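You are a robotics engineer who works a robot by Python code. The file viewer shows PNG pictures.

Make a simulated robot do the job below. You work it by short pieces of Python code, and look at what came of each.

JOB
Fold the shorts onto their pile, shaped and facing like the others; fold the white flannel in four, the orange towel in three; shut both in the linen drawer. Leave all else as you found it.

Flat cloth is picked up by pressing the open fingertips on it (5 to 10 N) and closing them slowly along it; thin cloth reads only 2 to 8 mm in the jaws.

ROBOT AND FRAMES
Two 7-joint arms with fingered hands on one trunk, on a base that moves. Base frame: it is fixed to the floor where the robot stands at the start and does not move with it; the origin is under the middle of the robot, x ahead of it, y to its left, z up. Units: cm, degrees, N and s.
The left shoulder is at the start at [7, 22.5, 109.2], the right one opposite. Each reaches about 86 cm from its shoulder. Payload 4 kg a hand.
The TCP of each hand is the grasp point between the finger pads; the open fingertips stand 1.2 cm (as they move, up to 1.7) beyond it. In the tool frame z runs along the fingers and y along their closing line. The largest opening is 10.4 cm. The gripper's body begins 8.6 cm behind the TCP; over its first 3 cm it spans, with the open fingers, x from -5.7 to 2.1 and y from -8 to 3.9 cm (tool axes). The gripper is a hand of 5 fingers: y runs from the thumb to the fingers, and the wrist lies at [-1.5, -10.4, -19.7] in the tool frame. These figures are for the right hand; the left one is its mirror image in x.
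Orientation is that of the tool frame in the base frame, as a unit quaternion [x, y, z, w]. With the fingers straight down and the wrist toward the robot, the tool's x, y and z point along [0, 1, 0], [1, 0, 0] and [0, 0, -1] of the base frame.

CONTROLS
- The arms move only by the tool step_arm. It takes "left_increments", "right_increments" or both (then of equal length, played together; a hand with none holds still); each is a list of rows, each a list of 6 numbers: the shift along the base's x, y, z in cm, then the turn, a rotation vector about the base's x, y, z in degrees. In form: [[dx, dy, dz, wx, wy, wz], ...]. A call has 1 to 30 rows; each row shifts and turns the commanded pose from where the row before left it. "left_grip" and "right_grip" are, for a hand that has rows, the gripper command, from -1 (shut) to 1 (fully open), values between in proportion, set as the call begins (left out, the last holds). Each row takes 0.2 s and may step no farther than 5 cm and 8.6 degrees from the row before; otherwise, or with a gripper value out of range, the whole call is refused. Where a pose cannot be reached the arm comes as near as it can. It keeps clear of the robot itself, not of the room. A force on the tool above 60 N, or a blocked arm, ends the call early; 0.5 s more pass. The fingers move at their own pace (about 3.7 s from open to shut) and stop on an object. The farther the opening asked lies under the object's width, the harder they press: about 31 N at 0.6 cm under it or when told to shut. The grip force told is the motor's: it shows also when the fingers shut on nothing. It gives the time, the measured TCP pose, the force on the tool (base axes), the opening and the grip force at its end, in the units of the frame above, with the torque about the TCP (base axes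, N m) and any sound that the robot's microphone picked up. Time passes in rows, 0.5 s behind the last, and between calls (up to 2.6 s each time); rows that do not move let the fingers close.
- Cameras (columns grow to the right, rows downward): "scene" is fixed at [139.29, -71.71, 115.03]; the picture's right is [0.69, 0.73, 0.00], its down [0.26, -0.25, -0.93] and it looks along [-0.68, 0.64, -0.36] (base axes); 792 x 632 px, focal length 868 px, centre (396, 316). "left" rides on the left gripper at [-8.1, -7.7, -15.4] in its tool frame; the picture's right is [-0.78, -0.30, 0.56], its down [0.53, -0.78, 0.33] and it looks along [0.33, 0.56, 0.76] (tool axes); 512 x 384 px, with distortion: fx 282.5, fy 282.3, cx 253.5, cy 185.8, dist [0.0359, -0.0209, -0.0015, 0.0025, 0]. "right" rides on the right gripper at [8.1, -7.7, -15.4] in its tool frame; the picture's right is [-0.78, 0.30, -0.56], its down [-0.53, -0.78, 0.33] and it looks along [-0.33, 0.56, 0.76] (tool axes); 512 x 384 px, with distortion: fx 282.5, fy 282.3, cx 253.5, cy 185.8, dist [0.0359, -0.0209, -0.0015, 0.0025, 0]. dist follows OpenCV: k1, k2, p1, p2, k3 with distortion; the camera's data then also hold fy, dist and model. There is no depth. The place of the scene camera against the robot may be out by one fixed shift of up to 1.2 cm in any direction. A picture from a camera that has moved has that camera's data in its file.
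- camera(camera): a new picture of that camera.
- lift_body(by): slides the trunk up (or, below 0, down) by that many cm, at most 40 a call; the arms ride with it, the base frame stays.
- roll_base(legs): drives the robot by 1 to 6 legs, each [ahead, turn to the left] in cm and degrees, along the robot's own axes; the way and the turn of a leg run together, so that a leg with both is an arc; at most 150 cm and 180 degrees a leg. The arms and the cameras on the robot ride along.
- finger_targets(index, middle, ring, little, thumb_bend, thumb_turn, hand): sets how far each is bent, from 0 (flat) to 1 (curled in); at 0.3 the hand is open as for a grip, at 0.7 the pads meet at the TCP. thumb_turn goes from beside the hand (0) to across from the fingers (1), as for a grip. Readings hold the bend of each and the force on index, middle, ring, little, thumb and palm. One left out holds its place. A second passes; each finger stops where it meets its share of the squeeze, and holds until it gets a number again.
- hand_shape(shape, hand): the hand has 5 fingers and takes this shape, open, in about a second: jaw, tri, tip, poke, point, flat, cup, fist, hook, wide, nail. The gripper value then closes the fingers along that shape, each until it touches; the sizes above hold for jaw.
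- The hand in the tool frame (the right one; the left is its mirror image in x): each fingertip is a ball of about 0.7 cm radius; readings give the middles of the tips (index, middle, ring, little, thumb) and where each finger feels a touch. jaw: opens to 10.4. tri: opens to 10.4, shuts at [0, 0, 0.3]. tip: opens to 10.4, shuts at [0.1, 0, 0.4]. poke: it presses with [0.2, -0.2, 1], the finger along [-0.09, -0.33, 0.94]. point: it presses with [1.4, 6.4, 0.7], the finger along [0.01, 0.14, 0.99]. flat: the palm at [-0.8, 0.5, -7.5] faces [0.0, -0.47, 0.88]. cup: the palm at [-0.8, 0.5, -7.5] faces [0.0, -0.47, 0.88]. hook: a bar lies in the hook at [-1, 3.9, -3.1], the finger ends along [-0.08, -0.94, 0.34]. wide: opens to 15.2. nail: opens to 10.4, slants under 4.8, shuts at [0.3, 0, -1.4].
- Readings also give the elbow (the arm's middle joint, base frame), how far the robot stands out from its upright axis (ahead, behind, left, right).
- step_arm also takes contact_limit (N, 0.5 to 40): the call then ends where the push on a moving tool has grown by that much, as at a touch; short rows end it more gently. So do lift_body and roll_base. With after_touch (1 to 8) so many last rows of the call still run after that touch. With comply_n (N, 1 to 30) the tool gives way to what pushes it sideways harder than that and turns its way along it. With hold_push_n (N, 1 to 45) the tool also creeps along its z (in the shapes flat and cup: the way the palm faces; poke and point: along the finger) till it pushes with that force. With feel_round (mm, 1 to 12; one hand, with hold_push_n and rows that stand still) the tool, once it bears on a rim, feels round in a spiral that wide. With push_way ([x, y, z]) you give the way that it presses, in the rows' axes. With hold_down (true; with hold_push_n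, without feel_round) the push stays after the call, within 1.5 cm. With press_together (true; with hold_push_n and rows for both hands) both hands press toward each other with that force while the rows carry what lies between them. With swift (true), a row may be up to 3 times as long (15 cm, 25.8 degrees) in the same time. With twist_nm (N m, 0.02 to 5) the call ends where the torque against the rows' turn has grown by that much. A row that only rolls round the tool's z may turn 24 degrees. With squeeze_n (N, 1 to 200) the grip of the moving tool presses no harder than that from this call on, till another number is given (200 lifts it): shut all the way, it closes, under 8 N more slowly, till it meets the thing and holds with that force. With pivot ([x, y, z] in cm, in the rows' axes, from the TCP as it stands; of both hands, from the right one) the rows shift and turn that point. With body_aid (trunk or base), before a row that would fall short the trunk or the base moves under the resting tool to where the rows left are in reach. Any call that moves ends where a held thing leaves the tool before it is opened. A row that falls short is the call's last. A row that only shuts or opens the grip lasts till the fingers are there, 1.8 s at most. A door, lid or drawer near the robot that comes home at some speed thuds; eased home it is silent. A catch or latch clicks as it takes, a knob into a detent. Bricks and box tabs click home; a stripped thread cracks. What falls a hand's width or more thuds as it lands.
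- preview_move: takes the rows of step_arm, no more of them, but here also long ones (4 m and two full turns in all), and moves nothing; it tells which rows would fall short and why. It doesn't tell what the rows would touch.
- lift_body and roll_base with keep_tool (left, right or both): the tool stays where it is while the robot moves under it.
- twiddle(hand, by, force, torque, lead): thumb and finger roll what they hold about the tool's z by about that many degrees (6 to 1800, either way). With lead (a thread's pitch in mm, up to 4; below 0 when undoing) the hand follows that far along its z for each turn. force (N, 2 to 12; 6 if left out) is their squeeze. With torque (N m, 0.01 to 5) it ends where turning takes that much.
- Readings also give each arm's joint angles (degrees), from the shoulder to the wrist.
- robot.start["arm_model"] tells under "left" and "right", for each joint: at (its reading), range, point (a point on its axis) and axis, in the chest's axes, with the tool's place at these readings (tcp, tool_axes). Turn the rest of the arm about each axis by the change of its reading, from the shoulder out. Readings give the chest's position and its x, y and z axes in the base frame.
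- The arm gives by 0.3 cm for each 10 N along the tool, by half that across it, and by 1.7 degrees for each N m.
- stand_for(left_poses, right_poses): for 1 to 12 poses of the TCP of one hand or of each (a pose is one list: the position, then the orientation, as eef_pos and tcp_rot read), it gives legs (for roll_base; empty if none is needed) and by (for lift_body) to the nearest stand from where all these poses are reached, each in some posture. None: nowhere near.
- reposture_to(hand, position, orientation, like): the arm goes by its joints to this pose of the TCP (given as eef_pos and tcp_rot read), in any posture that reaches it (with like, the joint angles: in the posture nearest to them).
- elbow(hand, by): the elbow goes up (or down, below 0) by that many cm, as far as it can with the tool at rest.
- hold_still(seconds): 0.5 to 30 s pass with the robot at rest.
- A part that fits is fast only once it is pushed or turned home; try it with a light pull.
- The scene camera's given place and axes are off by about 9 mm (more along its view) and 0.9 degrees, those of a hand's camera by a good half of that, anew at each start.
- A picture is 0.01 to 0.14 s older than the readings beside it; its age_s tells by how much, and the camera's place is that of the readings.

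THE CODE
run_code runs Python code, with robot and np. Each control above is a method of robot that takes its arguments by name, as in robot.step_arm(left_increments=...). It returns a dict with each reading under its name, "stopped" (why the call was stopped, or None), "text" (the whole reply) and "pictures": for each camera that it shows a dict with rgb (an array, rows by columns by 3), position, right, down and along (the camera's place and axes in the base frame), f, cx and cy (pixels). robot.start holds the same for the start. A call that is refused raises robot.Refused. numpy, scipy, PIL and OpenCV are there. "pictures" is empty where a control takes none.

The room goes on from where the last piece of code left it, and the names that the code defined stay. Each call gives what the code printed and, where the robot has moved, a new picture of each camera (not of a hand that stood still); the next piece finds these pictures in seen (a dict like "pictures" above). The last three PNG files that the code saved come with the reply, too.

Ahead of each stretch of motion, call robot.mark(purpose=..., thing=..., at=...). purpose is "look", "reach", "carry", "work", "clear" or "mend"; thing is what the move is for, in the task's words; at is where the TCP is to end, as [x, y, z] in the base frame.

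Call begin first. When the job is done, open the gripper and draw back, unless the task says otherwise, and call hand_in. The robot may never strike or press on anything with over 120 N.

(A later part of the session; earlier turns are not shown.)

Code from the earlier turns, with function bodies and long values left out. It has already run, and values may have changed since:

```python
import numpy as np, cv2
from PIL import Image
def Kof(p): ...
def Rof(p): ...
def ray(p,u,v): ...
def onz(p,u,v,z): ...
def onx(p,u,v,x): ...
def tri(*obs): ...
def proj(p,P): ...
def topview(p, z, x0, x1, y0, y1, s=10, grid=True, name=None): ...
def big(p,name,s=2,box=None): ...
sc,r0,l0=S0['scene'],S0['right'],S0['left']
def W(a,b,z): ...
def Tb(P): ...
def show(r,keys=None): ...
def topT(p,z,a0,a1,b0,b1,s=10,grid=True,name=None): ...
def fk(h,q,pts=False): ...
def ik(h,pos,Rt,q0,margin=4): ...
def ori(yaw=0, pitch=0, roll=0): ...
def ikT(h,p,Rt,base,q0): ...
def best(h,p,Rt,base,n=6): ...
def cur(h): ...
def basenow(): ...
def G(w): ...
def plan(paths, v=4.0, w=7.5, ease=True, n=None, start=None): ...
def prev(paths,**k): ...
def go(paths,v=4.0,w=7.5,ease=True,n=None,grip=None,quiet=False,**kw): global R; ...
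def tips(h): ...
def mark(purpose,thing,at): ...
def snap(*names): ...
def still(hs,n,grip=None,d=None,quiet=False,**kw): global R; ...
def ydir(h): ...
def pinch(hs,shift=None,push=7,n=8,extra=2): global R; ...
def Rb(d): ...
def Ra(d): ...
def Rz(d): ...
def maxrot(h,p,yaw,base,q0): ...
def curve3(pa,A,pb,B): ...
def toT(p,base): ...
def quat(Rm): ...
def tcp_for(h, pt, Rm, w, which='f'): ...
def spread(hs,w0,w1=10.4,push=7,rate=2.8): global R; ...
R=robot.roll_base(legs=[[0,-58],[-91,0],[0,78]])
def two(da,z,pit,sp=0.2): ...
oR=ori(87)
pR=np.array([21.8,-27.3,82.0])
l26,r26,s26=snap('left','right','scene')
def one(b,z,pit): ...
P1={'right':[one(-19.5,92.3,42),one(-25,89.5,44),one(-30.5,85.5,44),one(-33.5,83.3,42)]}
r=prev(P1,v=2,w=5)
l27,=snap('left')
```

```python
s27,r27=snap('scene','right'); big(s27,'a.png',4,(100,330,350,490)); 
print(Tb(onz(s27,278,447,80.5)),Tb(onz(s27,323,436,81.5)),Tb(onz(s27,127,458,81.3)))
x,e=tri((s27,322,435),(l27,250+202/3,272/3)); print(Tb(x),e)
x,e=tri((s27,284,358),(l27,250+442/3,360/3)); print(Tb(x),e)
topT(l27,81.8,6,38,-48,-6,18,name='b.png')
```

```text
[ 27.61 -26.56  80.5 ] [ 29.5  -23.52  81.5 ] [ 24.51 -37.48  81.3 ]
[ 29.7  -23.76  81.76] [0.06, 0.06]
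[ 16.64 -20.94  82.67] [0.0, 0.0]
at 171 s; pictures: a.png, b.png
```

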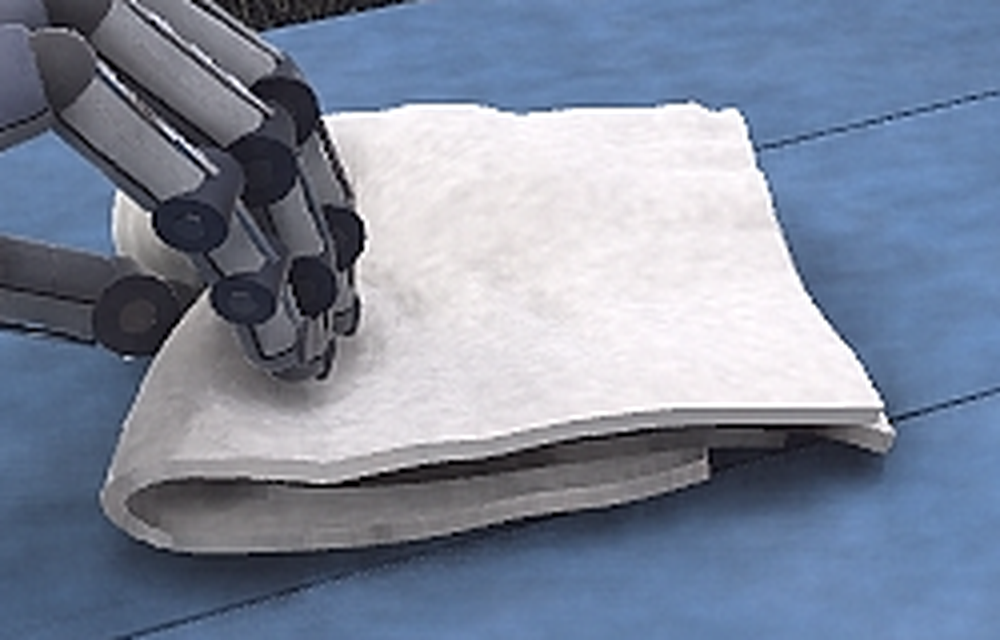

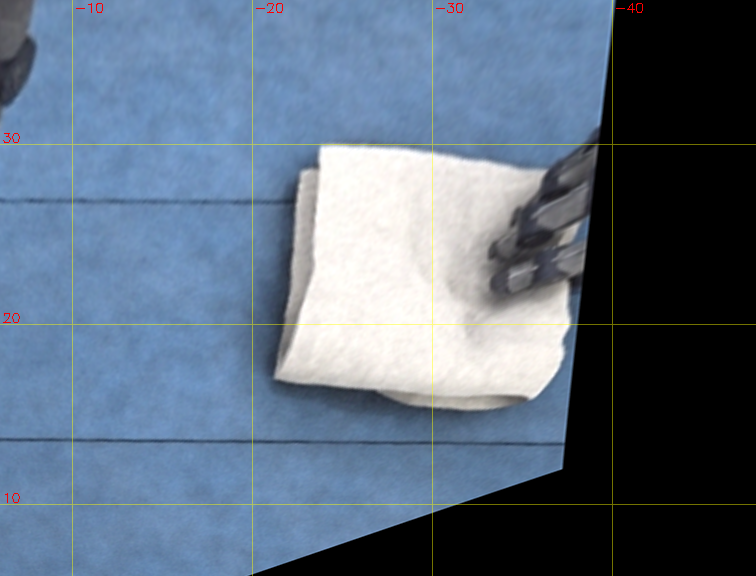

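```python
mark('clear','white flannel',(16,-46,94))
cr=cur('right')[0]
still(['right'],4,grip={'right':3.4},quiet=True)
oJ=ori(-97,-8); pJ=tcp_for('left',(22.3,-19.6,80.3),oJ,6); print(pJ)
P={'right':[(cr+[0,-2,0.6],ori(87,36)),(cr+[-.3,-4.5,3],ori(85,26)),((17,-42,90),ori(60,12)),((12,-42,91),ori(40,12))],
   'left':[((16,-5,97),ori(-48,-1)),((18,-8,93),ori(-65,-3)),(pJ+[0,2,5],ori(-88,-7)),(pJ+[0,0.5,1.5],oJ)]}
r=prev(P,v=3)
if 'every row is in reach' in r['text']: go(P,v=3,grip={'left':6})
l28,r28,s28=snap('left','right','scene'); big(s28,'a.png',4,(100,330,350,490)); big(r28,'b.png',2)
Image.fromarray(np.hstack([topT(p,81.8,6,38,-48,-10,14) for p in (l28,r28)])).save('c.png')
```

```text
[ 22.49 -15.99  81.89]
13 rows: every row is in reach
left fingertips at the last pose, as now bent (base frame): [[85.2, -27.3, 82.6], [86.9, -27.9, 82.6], [88.4, -28.5, 83.0], [89.7, -29.3, 84.2], [87.3, -23.2, 83.4]]
right fingertips at the last pose, as now bent (base frame): [[72.6, -47.5, 91.1], [73.4, -49.0, 91.1], [74.3, -50.5, 91.5], [74.9, -51.9, 92.7], [68.7, -50.3, 90.2]]
stopped: None t 175.5
left T [ 22.44 -15.51  83.33] F [1.19 0.15 0.2 ] w 6.09 gf 0.1 ff [0.0, 0.0, 0.1, 0.1, 0.1, 0.0] q [80.6, 35.8, -83.2, 81.5, 106.2, -73.0, -56.1] elb [  1.4   12.16 104.5 ]
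right T [ 11.93 -42.04  90.97] F [-0.24  0.15  0.6 ] w 3.56 gf 0.1 ff [0.0, 0.1, 0.0, 0.0, 0.0, 0.0] q [51.0, 62.2, -47.7, 136.6, 60.1, -63.0, 29.6] elb [-11.19 -79.16  99.4 ]
base T [-32.77 -28.59] hd 0.6999999999999993 chest z 108.83 out [63.0, 27.0, 47.0, 58.0]
at 176 s; pictures: scene, right, left, a.png, b.png, c.png
```

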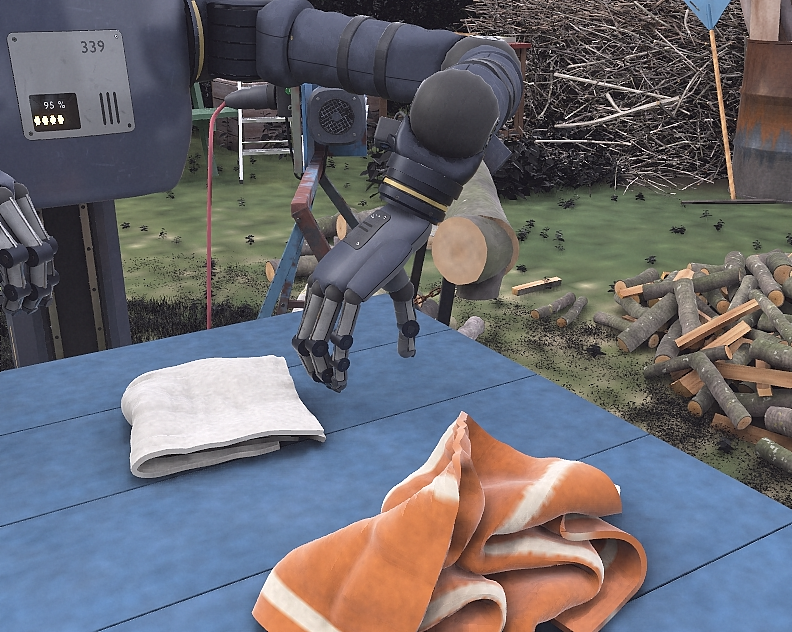

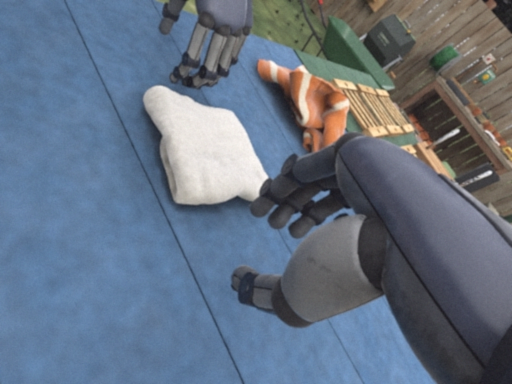

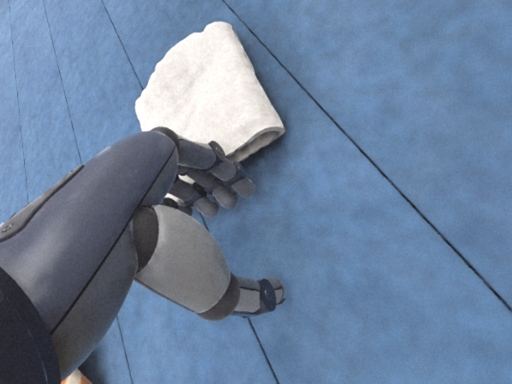

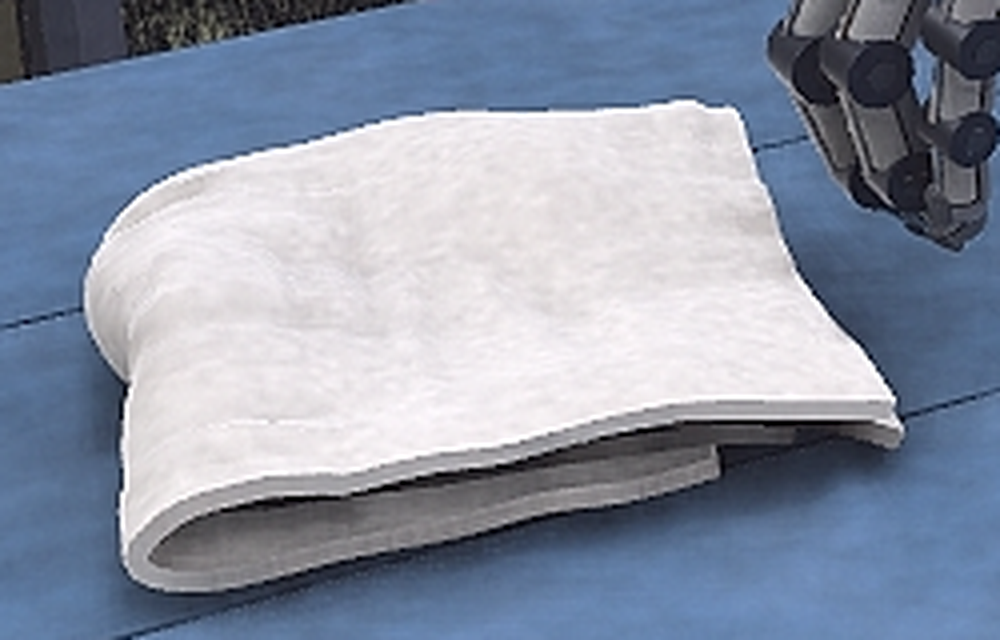

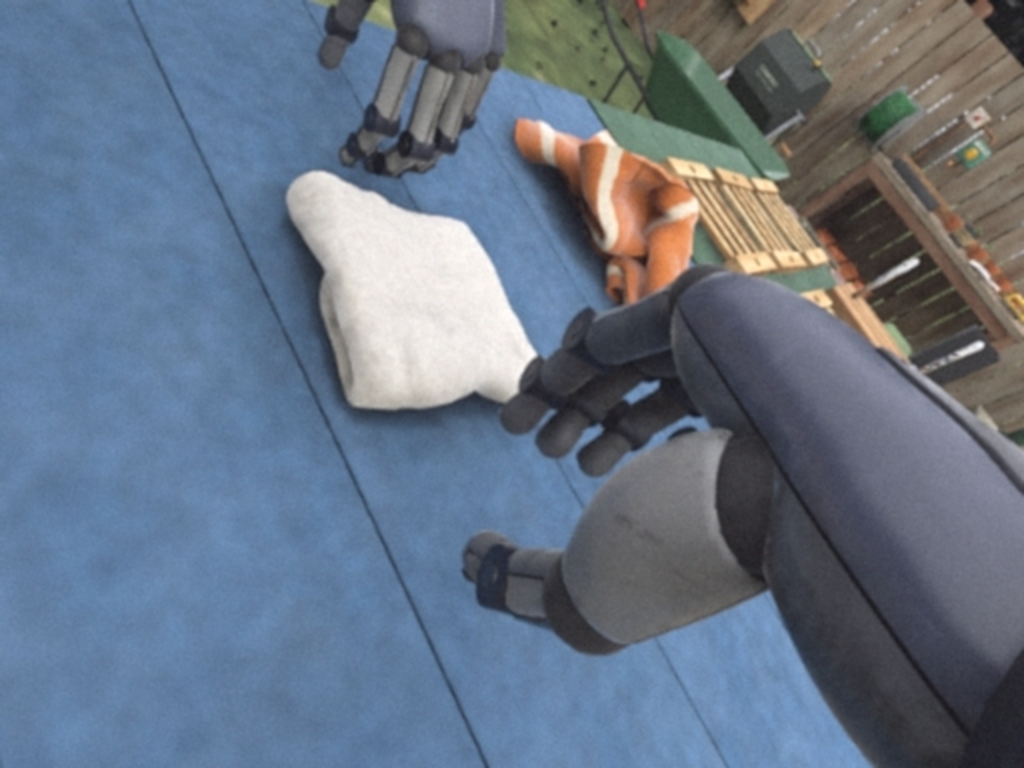

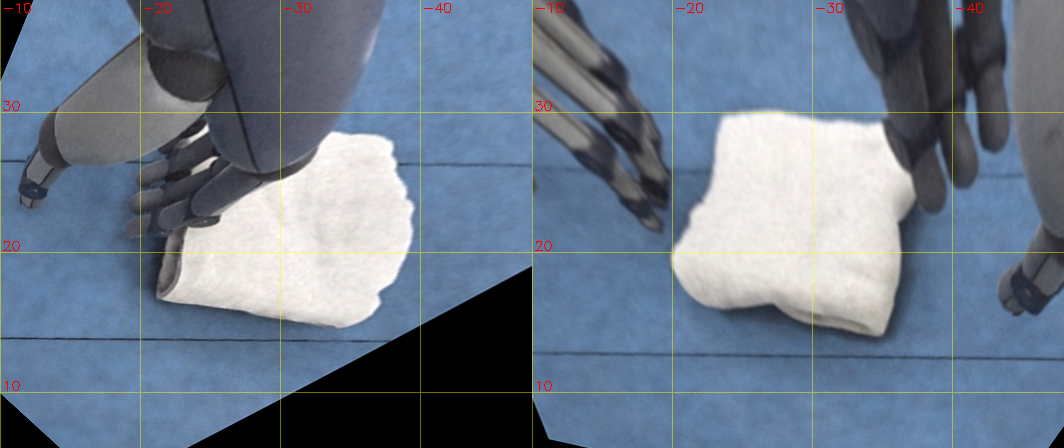

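```python
oJ=ori(-99,-2); pJ=tcp_for('left',(22.3,-20.2,80.3),oJ,10.4)
mark('work','white flannel',pJ+[0,-4,0])
go({'left':[(pJ,oJ)]},n=7,grip={'left':10.4},quiet=True)
d=ydir('left')
go({'left':[(pJ+d*3.6,oJ)]},n=6); print(tips('left'))
s29,r29,l29=snap('scene','right','left'); big(s29,'a.png',4,(100,330,350,490)); big(r29,'b.png',4,(110,40,310,230))
```

```text
stopped: None t 178.8
left T [ 22.42 -17.93  81.55] F [ 0.58  0.63 -1.  ] w 9.61 gf 0.0 ff [0.1, 0.1, 0.1, 0.1, 0.1, 0.0] q [76.0, 34.1, -80.3, 78.9, 108.8, -70.7, -61.1] elb [  1.47  11.35 102.3 ]
right T [ 11.98 -42.04  90.94] F [0.17 0.14 0.6 ] w 3.56 gf 0.0 ff [0.0, 0.0, 0.0, 0.0, 0.0, 0.1] q [51.1, 62.2, -47.8, 136.4, 60.3, -63.0, 29.3] elb [-11.19 -79.16  99.4 ]
base T [-32.77 -28.59] hd 0.6999999999999993 chest z 108.83 out [64.0, 27.0, 47.0, 58.0]
[[ 20.9  -23.59  81.09]
 [ 22.61 -23.88  80.95]
 [ 24.18 -24.19  81.38]
 [ 25.75 -24.39  83.21]
 [ 23.43 -12.1   81.56]]
at 179 s; pictures: scene, left, a.png, b.png
```

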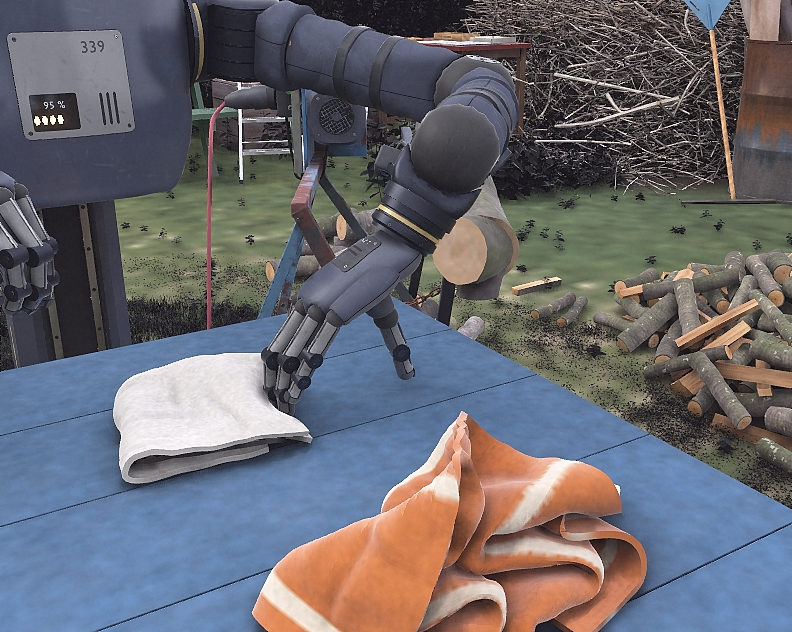

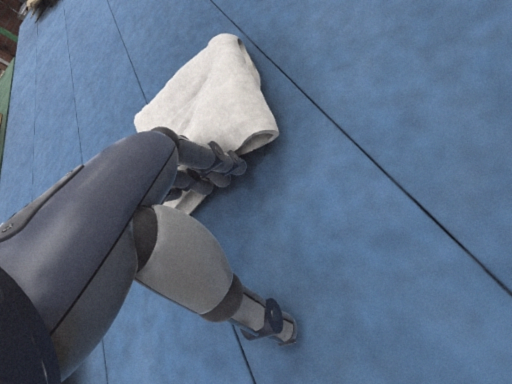

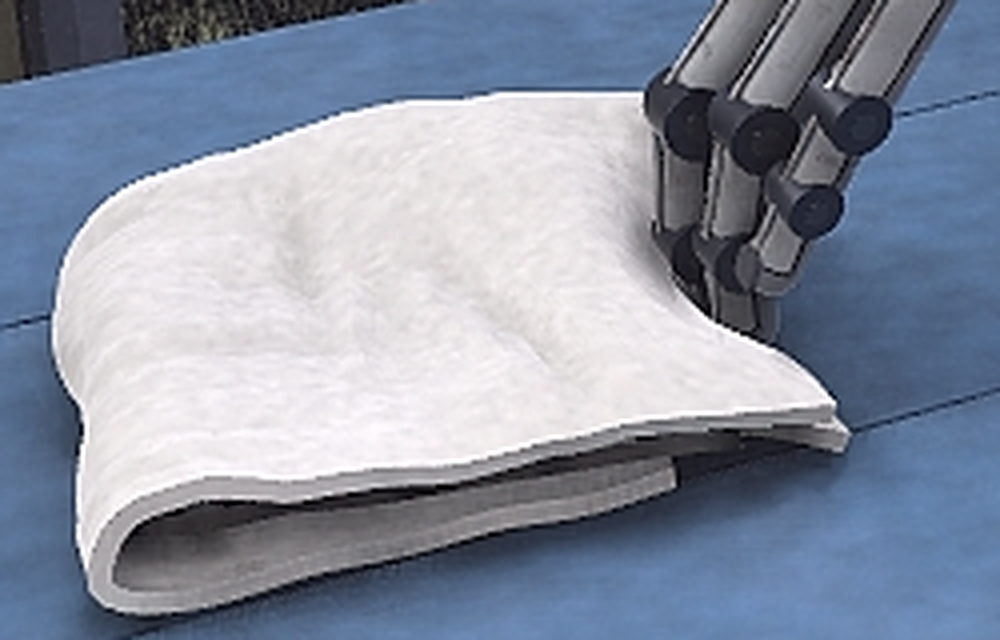

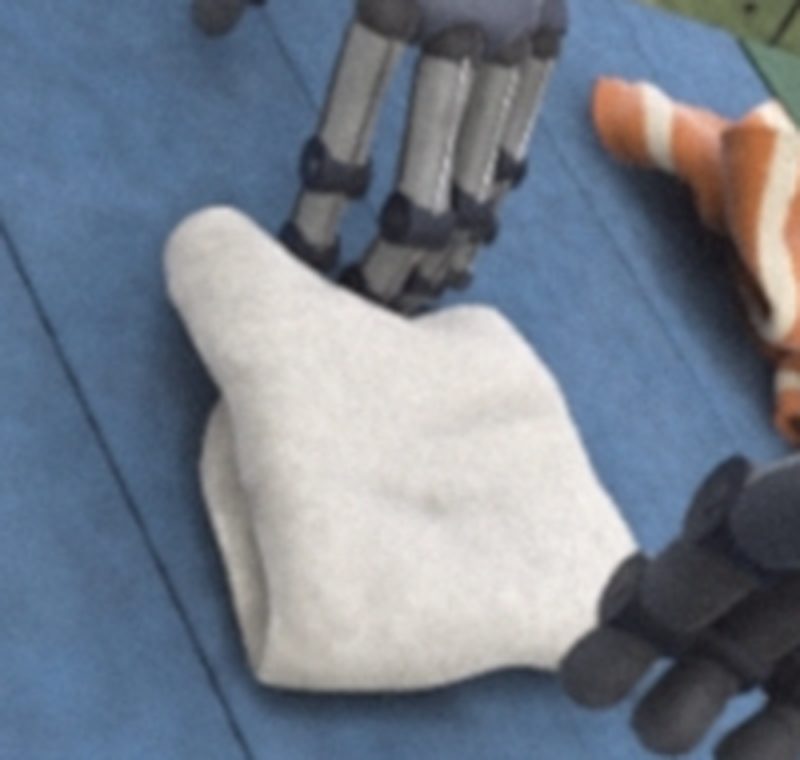

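```python
x,e=tri((r27,19,10),(s27,460,250)); print('log end',Tb(x),e)
x,e=tri((l0,255,395),(s27,460,250)); print('log end old',Tb(x),e)
oE=ori(-99,42)
q,e=ikT('left',(21,-24.5,82.8),oE,basenow(),R['left_joint angles']); p,Rm,P_=fk('left',q,True); print(q.round(),e,toT(P_[3],basenow()),toT(P_[5],basenow()))
mark('mend','white flannel',(21,-24.5,82.8))
pE=tcp_for('left',(21,-19.8,80.15),oE,3.6,'t'); print(pE)
P={'left':[((22.6,-15.5,83),ori(-99,3)),((22,-17.5,84.8),ori(-99,22)),(pE+[0,0.5,0.4],oE)]}
r=prev(P,v=2,w=5)
if 'every row is in reach' in r['text']: go(P,v=2,w=4,grip={'left':3.6}); print(tips('left'))
s30,r30,l30=snap('scene','right','left'); big(s30,'a.png',4,(100,330,380,490)); big(l30,'b.png',4,(140,130,340,300))
```

```text
log end [-18.74  23.79  76.84] [0.26, 0.26]
log end old [-19.83  26.06  76.62] [1.34, 1.34]
[ 53.  31. -58.  69. 136. -70. -87.] 0.000598140594360882 [-2.02  9.75 92.2 ] [25.76 -4.03 90.46]
[ 20.73 -21.51  82.81]
11 rows: every row is in reach
left fingertips at the last pose, as now bent (base frame): [[81.5, -34.4, 86.9], [83.0, -35.1, 86.9], [84.6, -35.5, 87.2], [86.6, -34.7, 88.5], [85.3, -26.3, 79.1]]
stopped: None t 181.8
left T [ 20.74 -20.99  83.24] F [0.75 1.28 1.6 ] w 3.41 gf 0.0 ff [0.1, 0.0, 0.0, 0.2, 0.0, 0.0] q [55.4, 35.6, -61.6, 70.1, 141.5, -71.1, -90.5] elb [-2.7  12.21 93.8 ]
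right T [ 11.99 -42.04  90.95] F [0.68 0.15 0.6 ] w 3.56 gf 0.1 ff [0.0, 0.0, 0.1, 0.0, 0.1, 0.0] q [51.0, 62.2, -47.8, 136.4, 60.2, -63.0, 29.3] elb [-11.19 -79.16  99.4 ]
base T [-32.77 -28.59] hd 0.6999999999999993 chest z 108.88 out [63.0, 27.0, 48.0, 58.0]
[[ 19.82 -22.94  84.64]
 [ 21.48 -23.38  84.7 ]
 [ 23.09 -23.31  85.04]
 [ 24.7  -22.99  86.03]
 [ 21.07 -19.24  81.26]]
at 182 s; pictures: scene, left, a.png, b.png
```

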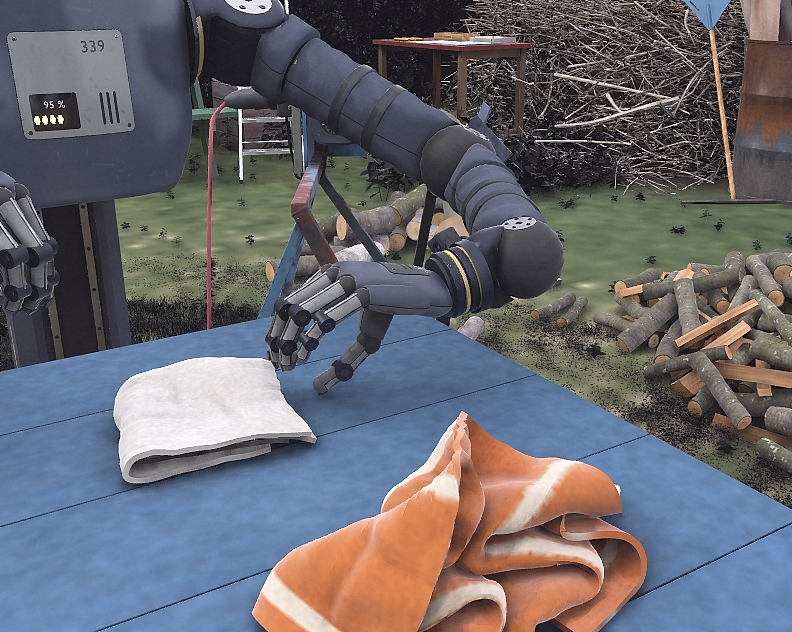

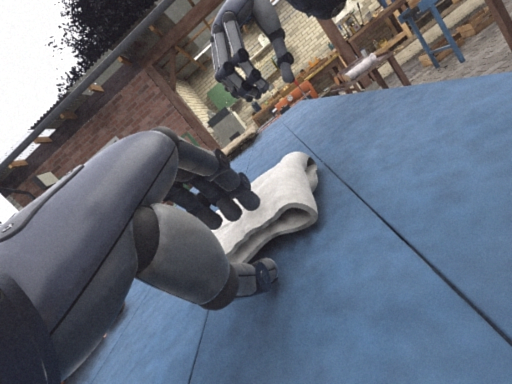

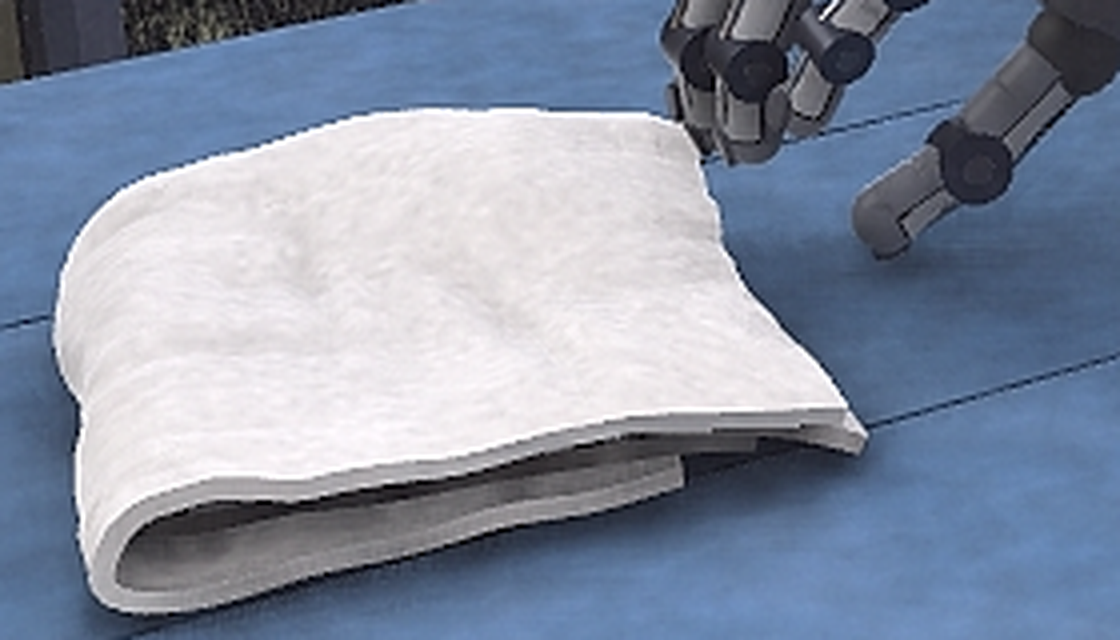

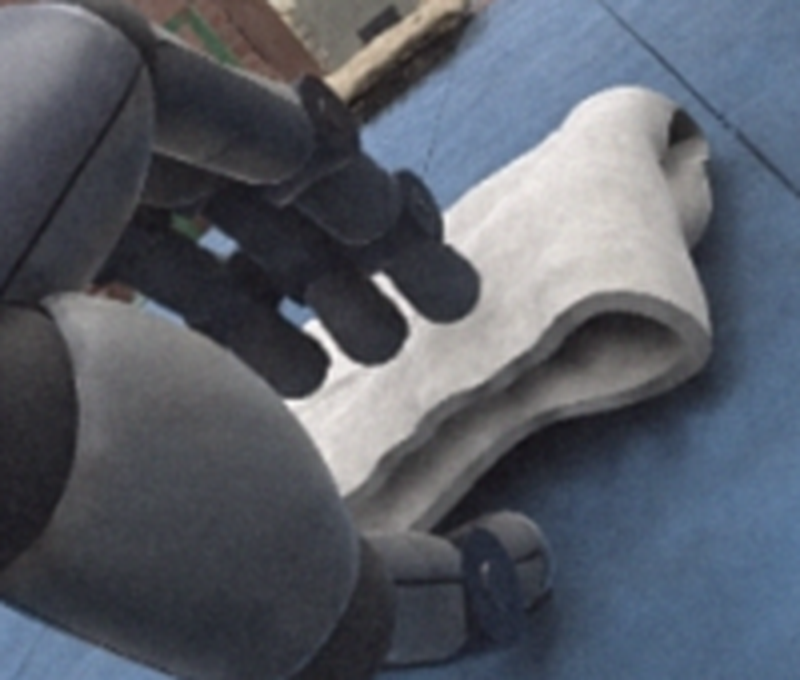

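```python
cl=cur('left')[0]
go({'left':[(cl+[-0.2,-1.2,-0.42],None),(cl+[-0.8,-4.6,-0.42],None)]},v=1.2,quiet=True)
still(['left'],7,grip={'left':0})
s31,l31=snap('scene','left'); big(s31,'a.png',4,(100,330,380,490)); big(l31,'b.png',4,(170,110,370,280))
```

```text
stopped: None t 186.8
left T [ 19.92 -25.54  82.8 ] F [0.98 1.64 0.9 ] w 0.0 gf 31.1 ff [0.1, 0.1, 0.0, 0.1, 0.1, 0.0] q [54.4, 32.1, -62.0, 73.0, 138.6, -65.7, -88.0] elb [-2.13 10.49 92.8 ]
right T [ 11.98 -42.03  90.97] F [0.71 0.05 0.6 ] w 3.56 gf 0.0 ff [0.0, 0.0, 0.1, 0.0, 0.0, 0.1] q [51.0, 62.2, -47.8, 136.4, 60.2, -63.0, 29.3] elb [-11.19 -79.16  99.4 ]
base T [-32.77 -28.59] hd 0.6999999999999993 chest z 108.88 out [62.0, 27.0, 46.0, 58.0]
at 187 s; pictures: scene, left, a.png, b.png
```

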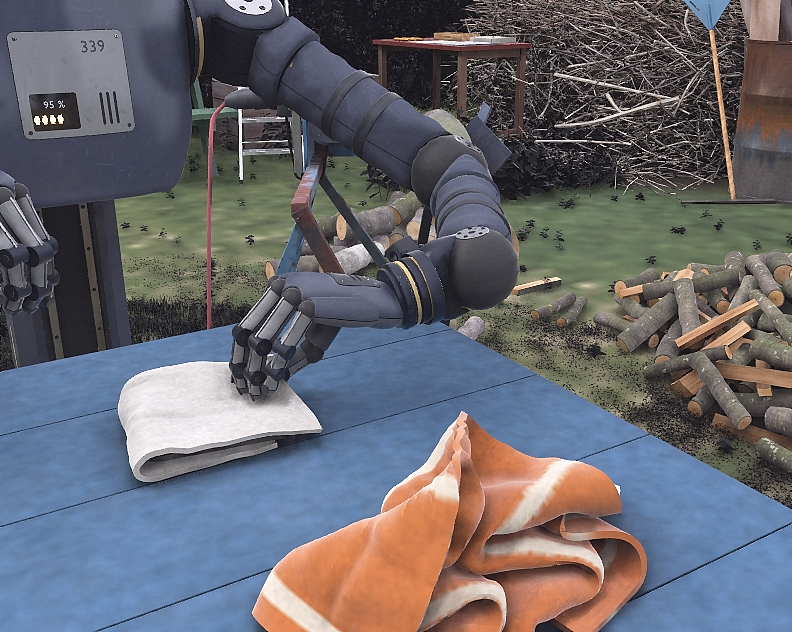

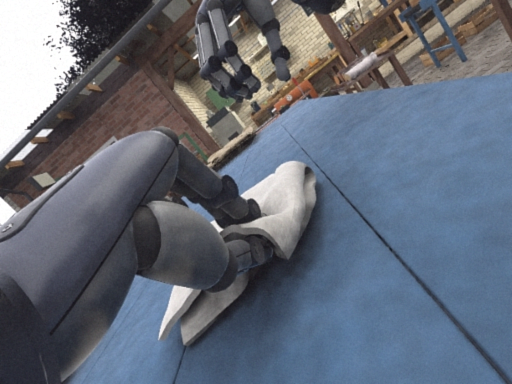

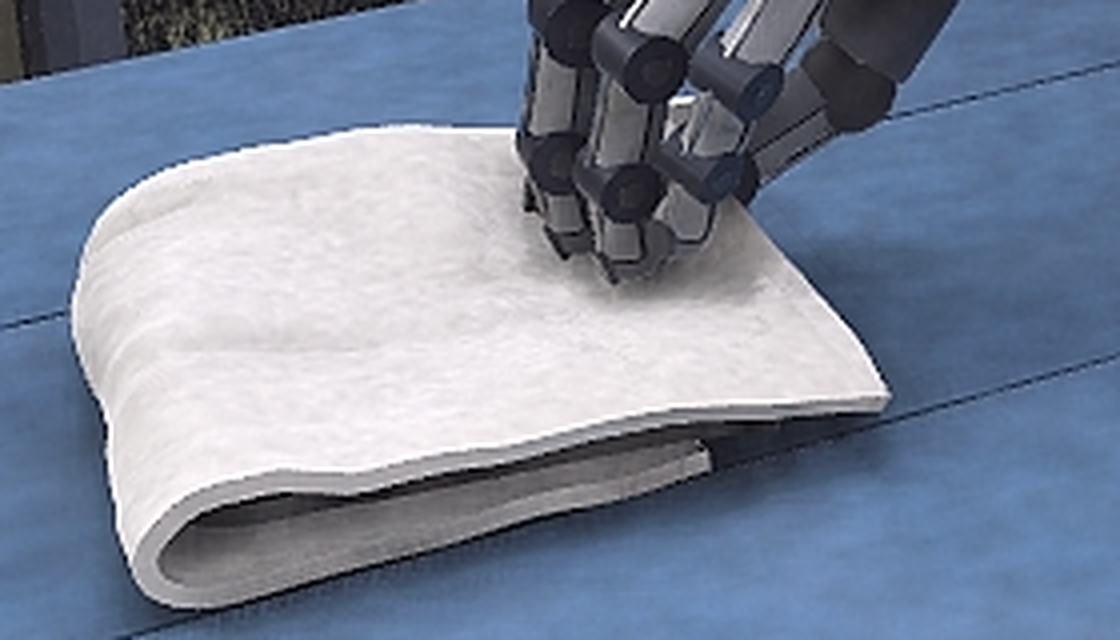

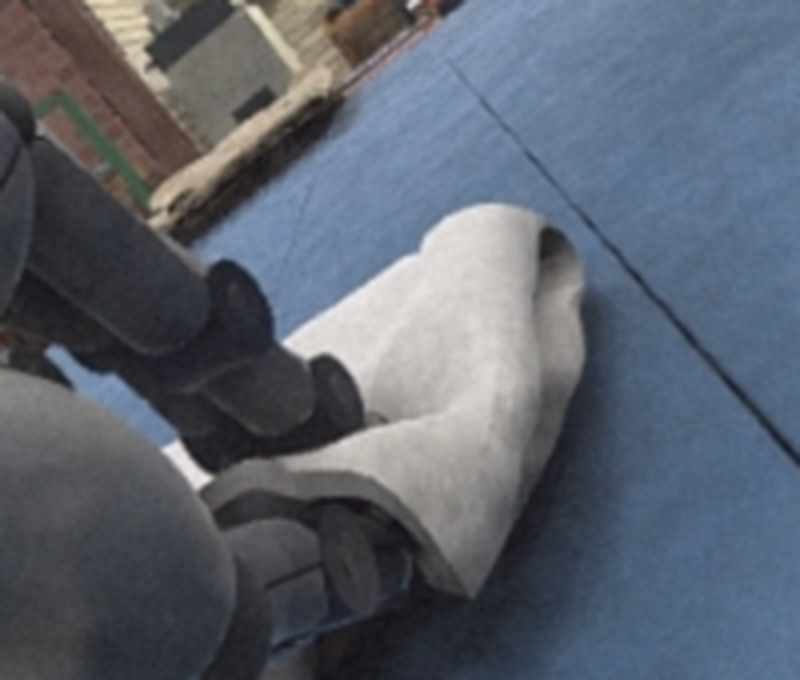

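```python
cl=cur('left')[0]
go({'left':[(cl+[-0.1,-1,3],None),(cl+[-0.6,-4.6,5.2],None)]},v=1.3)
s32,l32,r32=snap('scene','left','right'); big(s32,'a.png',4,(80,300,360,490)); big(l32,'b.png',3,(120,110,400,384)); big(r32,'c.png',4,(110,40,310,230))
```

```text
stopped: None t 188.9
left T [ 19.33 -30.17  87.98] F [1.94 1.44 0.  ] w 0.0 gf 30.7 ff [0.0, 0.0, 0.0, 0.0, 0.0, 0.1] q [59.2, 30.0, -63.5, 79.3, 136.8, -59.4, -78.9] elb [-0.36  9.43 94.5 ]
right T [ 11.99 -42.03  90.97] F [ 0.41 -0.01  0.7 ] w 3.56 gf 0.1 ff [0.0, 0.0, 0.0, 0.0, 0.1, 0.0] q [51.1, 62.1, -47.8, 136.4, 60.3, -63.1, 29.3] elb [-11.19 -79.16  99.4 ]
base T [-32.77 -28.59] hd 0.6999999999999993 chest z 108.82 out [62.0, 27.0, 46.0, 58.0]
at 189 s; pictures: scene, left, a.png, b.png, c.png
```

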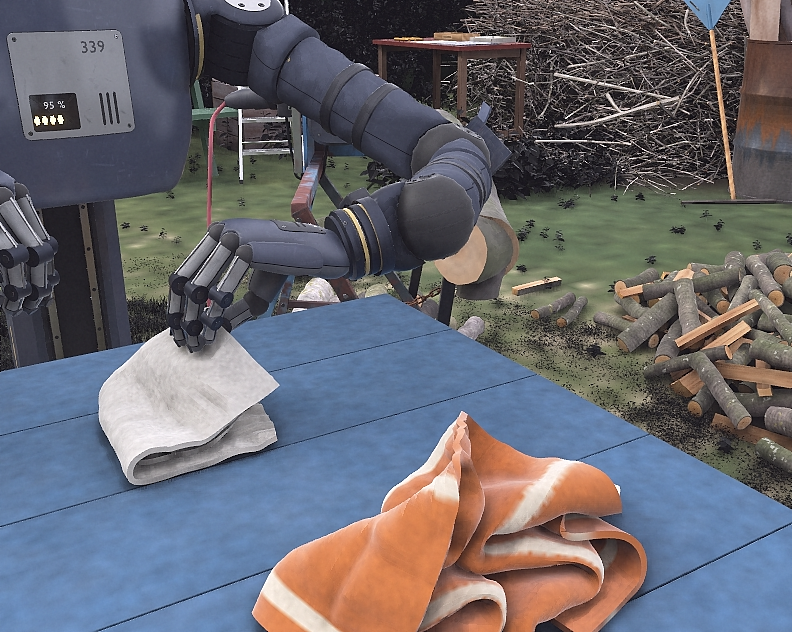

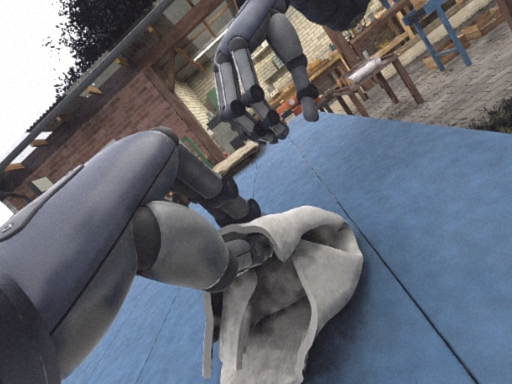

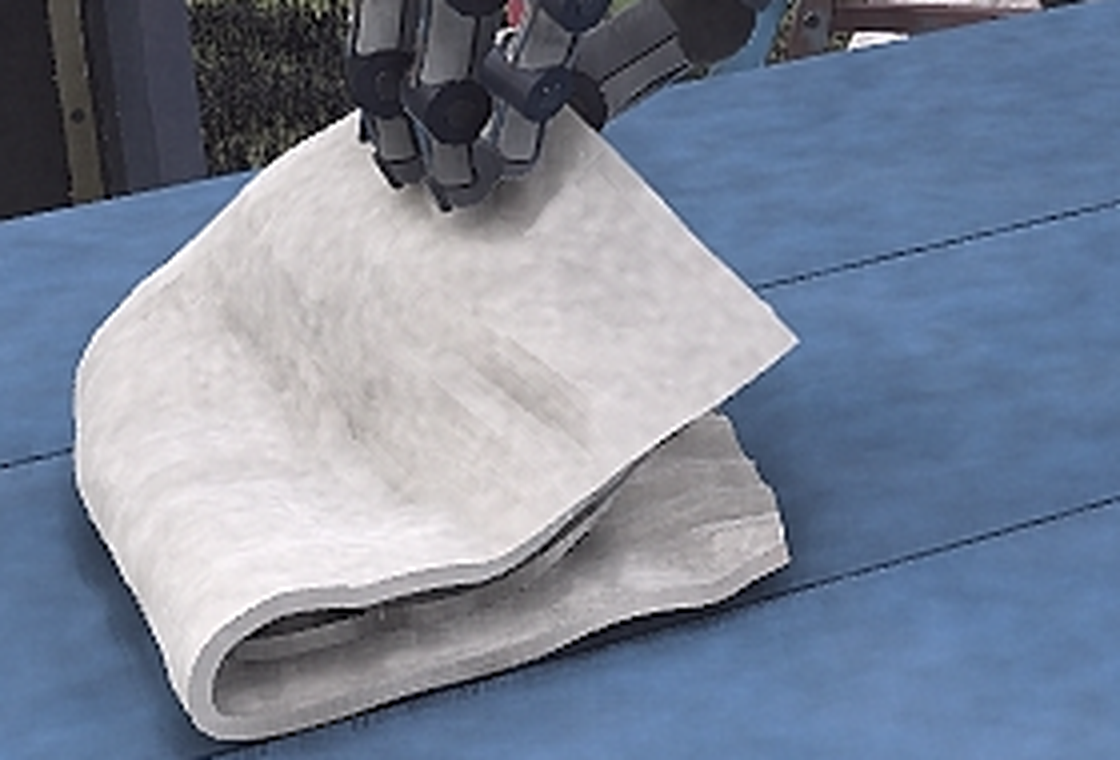

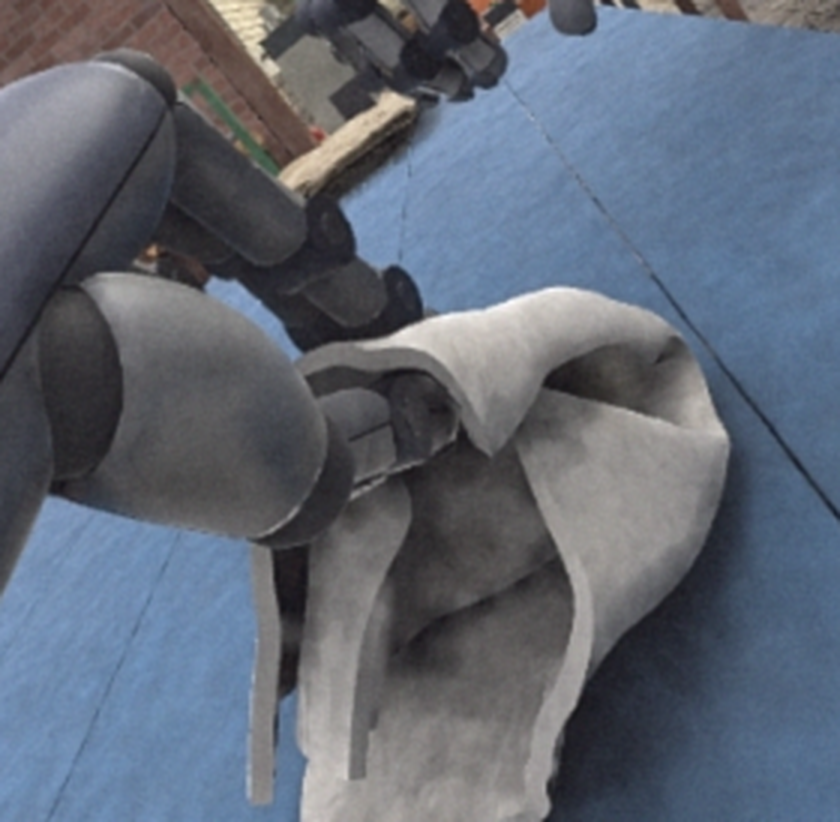

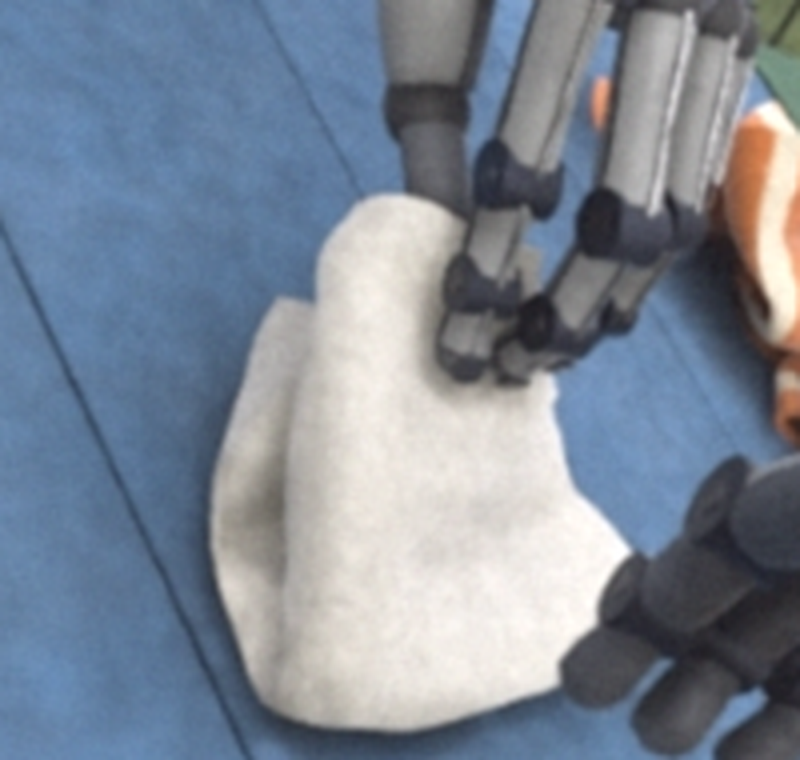

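```python
x,e=tri((r32,180,114.5),(s32,260,403)); print('bottom near?',Tb(x),e)
print(Tb(onz(s32,260,403,80.6)),Tb(onz(s32,277,440,80.6)),Tb(onz(r32,180,114.5,80.8)),Tb(onz(l32,300,380,80.6)))
x,e=tri((l32,207,376),(s32,279.5,385.5)); print('layer1 far corner',Tb(x),e)
print('before: l1 far',Tb(tri((l31,159,337),(s31,322,430))[0]),' l2 far',Tb(onz(l31,186,345,80.6)),'near',Tb(onz(l31,288,259,81.8)))
big(s32,'a.png',8,(170,370,300,470))
```

```text
bottom near? [ 20.41 -24.57  81.18] [0.57, 0.57]
[ 20.01 -24.85  80.6 ] [ 26.71 -26.24  80.6 ] [ 21.09 -23.53  80.8 ] [ 21.64 -26.22  80.6 ]
layer1 far corner [ 25.26 -25.32  84.64] [0.15, 0.15]
before: l1 far [ 28.77 -23.39  81.72]  l2 far [ 27.14 -22.88  80.6 ] near [ 18.29 -22.43  81.8 ]
at 189 s; pictures: a.png
```

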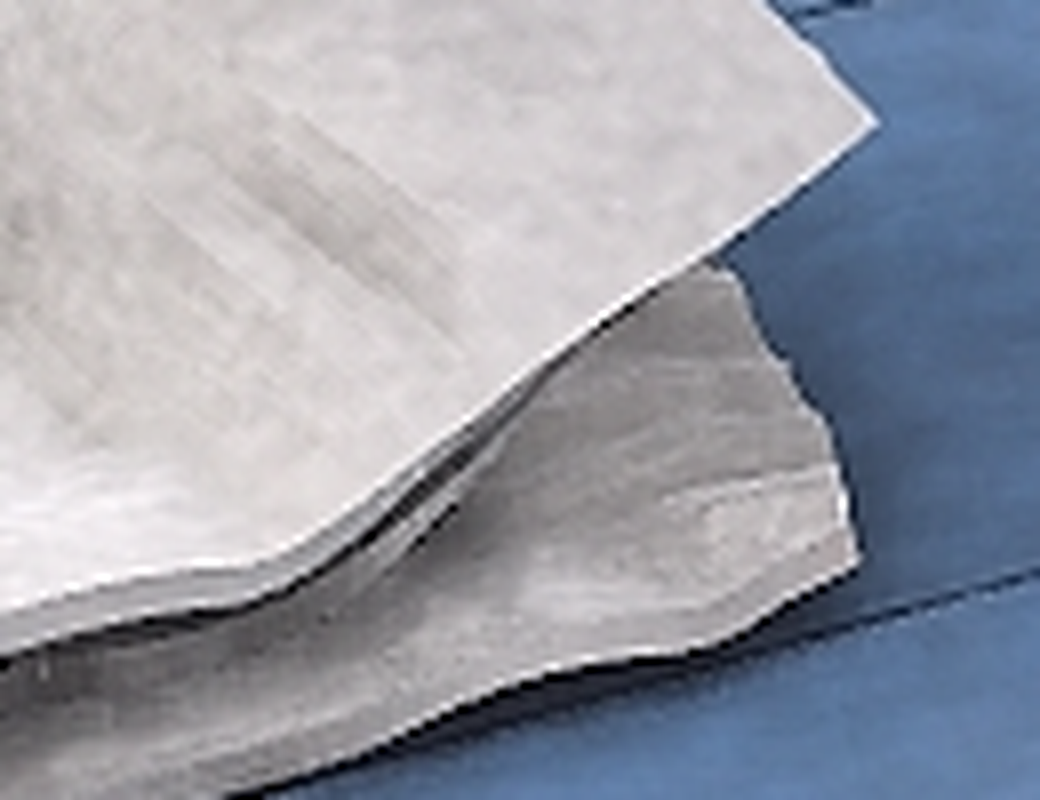

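```python
def avg(name,n=4):
    ps=[snap(name)[0] for i in range(n)]; p=dict(ps[0]); p['rgb']=np.mean([q['rgb'] for q in ps],0).astype('u1'); return p
def enh(p,name,s,box,g=0.7):
    im=p['rgb'][box[1]:box[3],box[0]:box[2]].astype('f4')/255
    im=cv2.resize(im,None,fx=s,fy=s,interpolation=cv2.INTER_CUBIC); im=im+1.0*(im-cv2.GaussianBlur(im,(0,0),s*2.5))
    Image.fromarray((np.clip(im,0,1)**g*255).astype('u1')).save(name)
l32=avg('left'); enh(l32,'a.png',5.5,(185,195,375,384)); s32=avg('scene'); enh(s32,'b.png',6,(95,350,295,495),1.2)
```

```text
at 189 s; pictures: a.png, b.png
```

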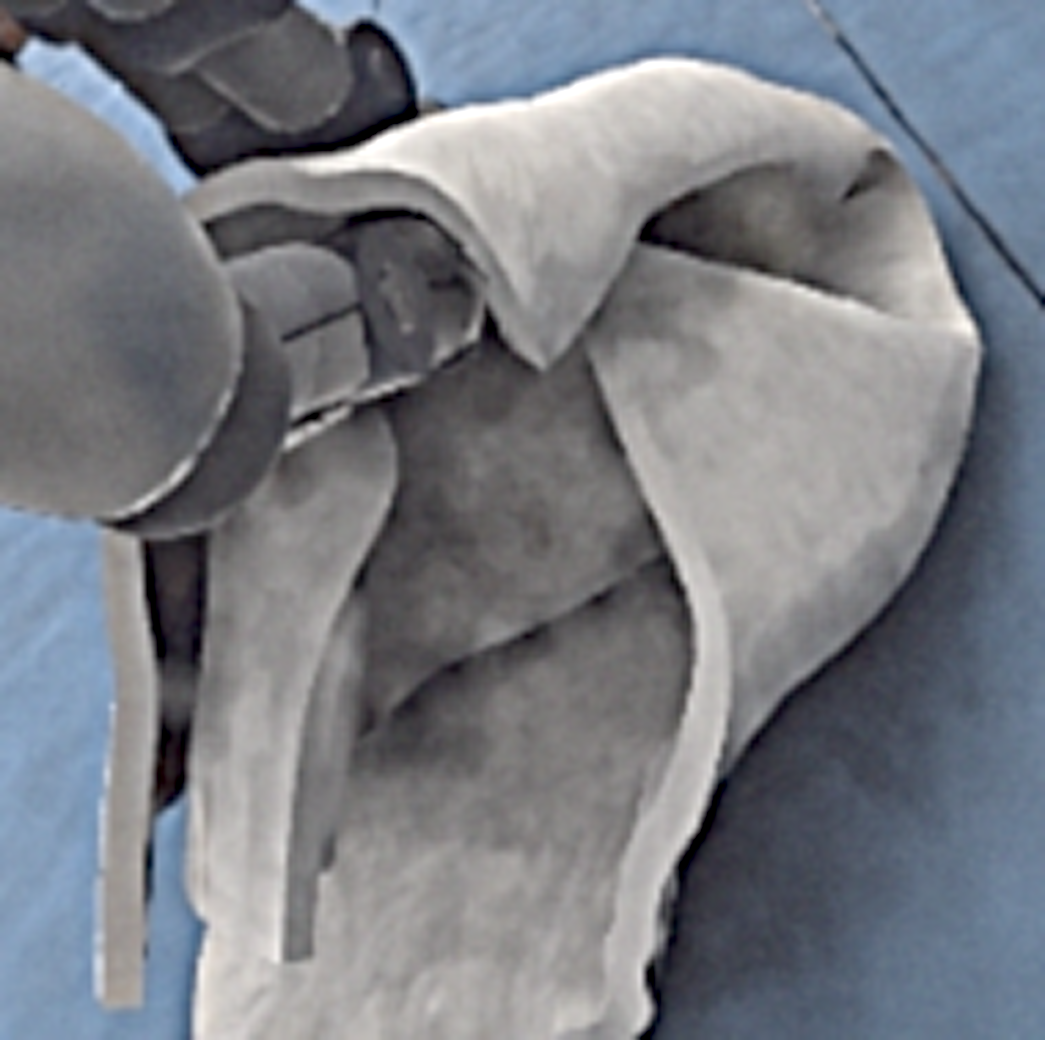

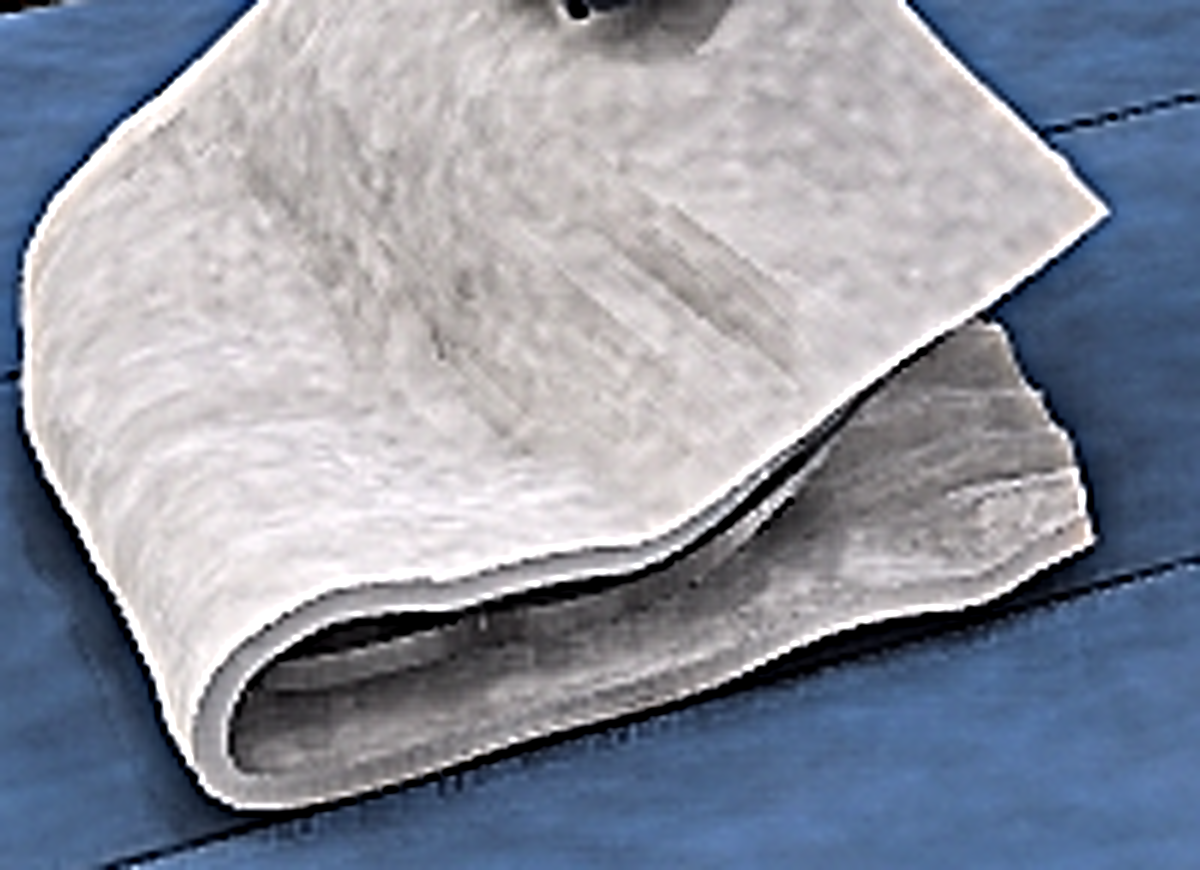

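```python
cl=cur('left')[0]
go({'left':[((19.2,-28.6,85.3),None),((19.2,-27.3,83.0),None)]},v=1.3,quiet=True)
s33,=snap('scene'); big(s33,'a.png',4,(80,330,360,490))
still(['left'],4,grip={'left':2.6},d={'left':[0,0,-0.2]},quiet=True)
mark('clear','white flannel',(20,-17,90))
cl=cur('left')[0]
go({'left':[(cl+[0.4,3,0],None),(cl+[0.7,6,1],None),((21,-18,90),ori(-80,15))]},v=1.6)
s34,l34,r34=snap('scene','left','right'); big(s34,'b.png',4,(80,330,360,490)); Image.fromarray(np.hstack([topT(p,82,6,38,-48,-10,14) for p in (l34,r34)])).save('c.png')
```

```text
stopped: None t 194.9
left T [ 20.92 -18.05  89.91] F [1.19 0.15 0.7 ] w 2.51 gf 0.1 ff [0.0, 0.1, 0.0, 0.0, 0.0, 0.0] q [76.0, 48.4, -75.1, 95.9, 115.2, -53.6, -44.5] elb [ -3.47  17.77 103.7 ]
right T [ 11.99 -42.02  90.97] F [ 0.41 -0.01  0.9 ] w 3.56 gf 0.1 ff [0.1, 0.1, 0.0, 0.1, 0.1, 0.1] q [51.1, 62.2, -47.8, 136.4, 60.3, -63.1, 29.3] elb [-11.19 -79.16  99.4 ]
base T [-32.77 -28.59] hd 0.6999999999999993 chest z 108.84 out [60.0, 27.0, 53.0, 58.0]
at 195 s; pictures: scene, left, a.png, b.png, c.png
```

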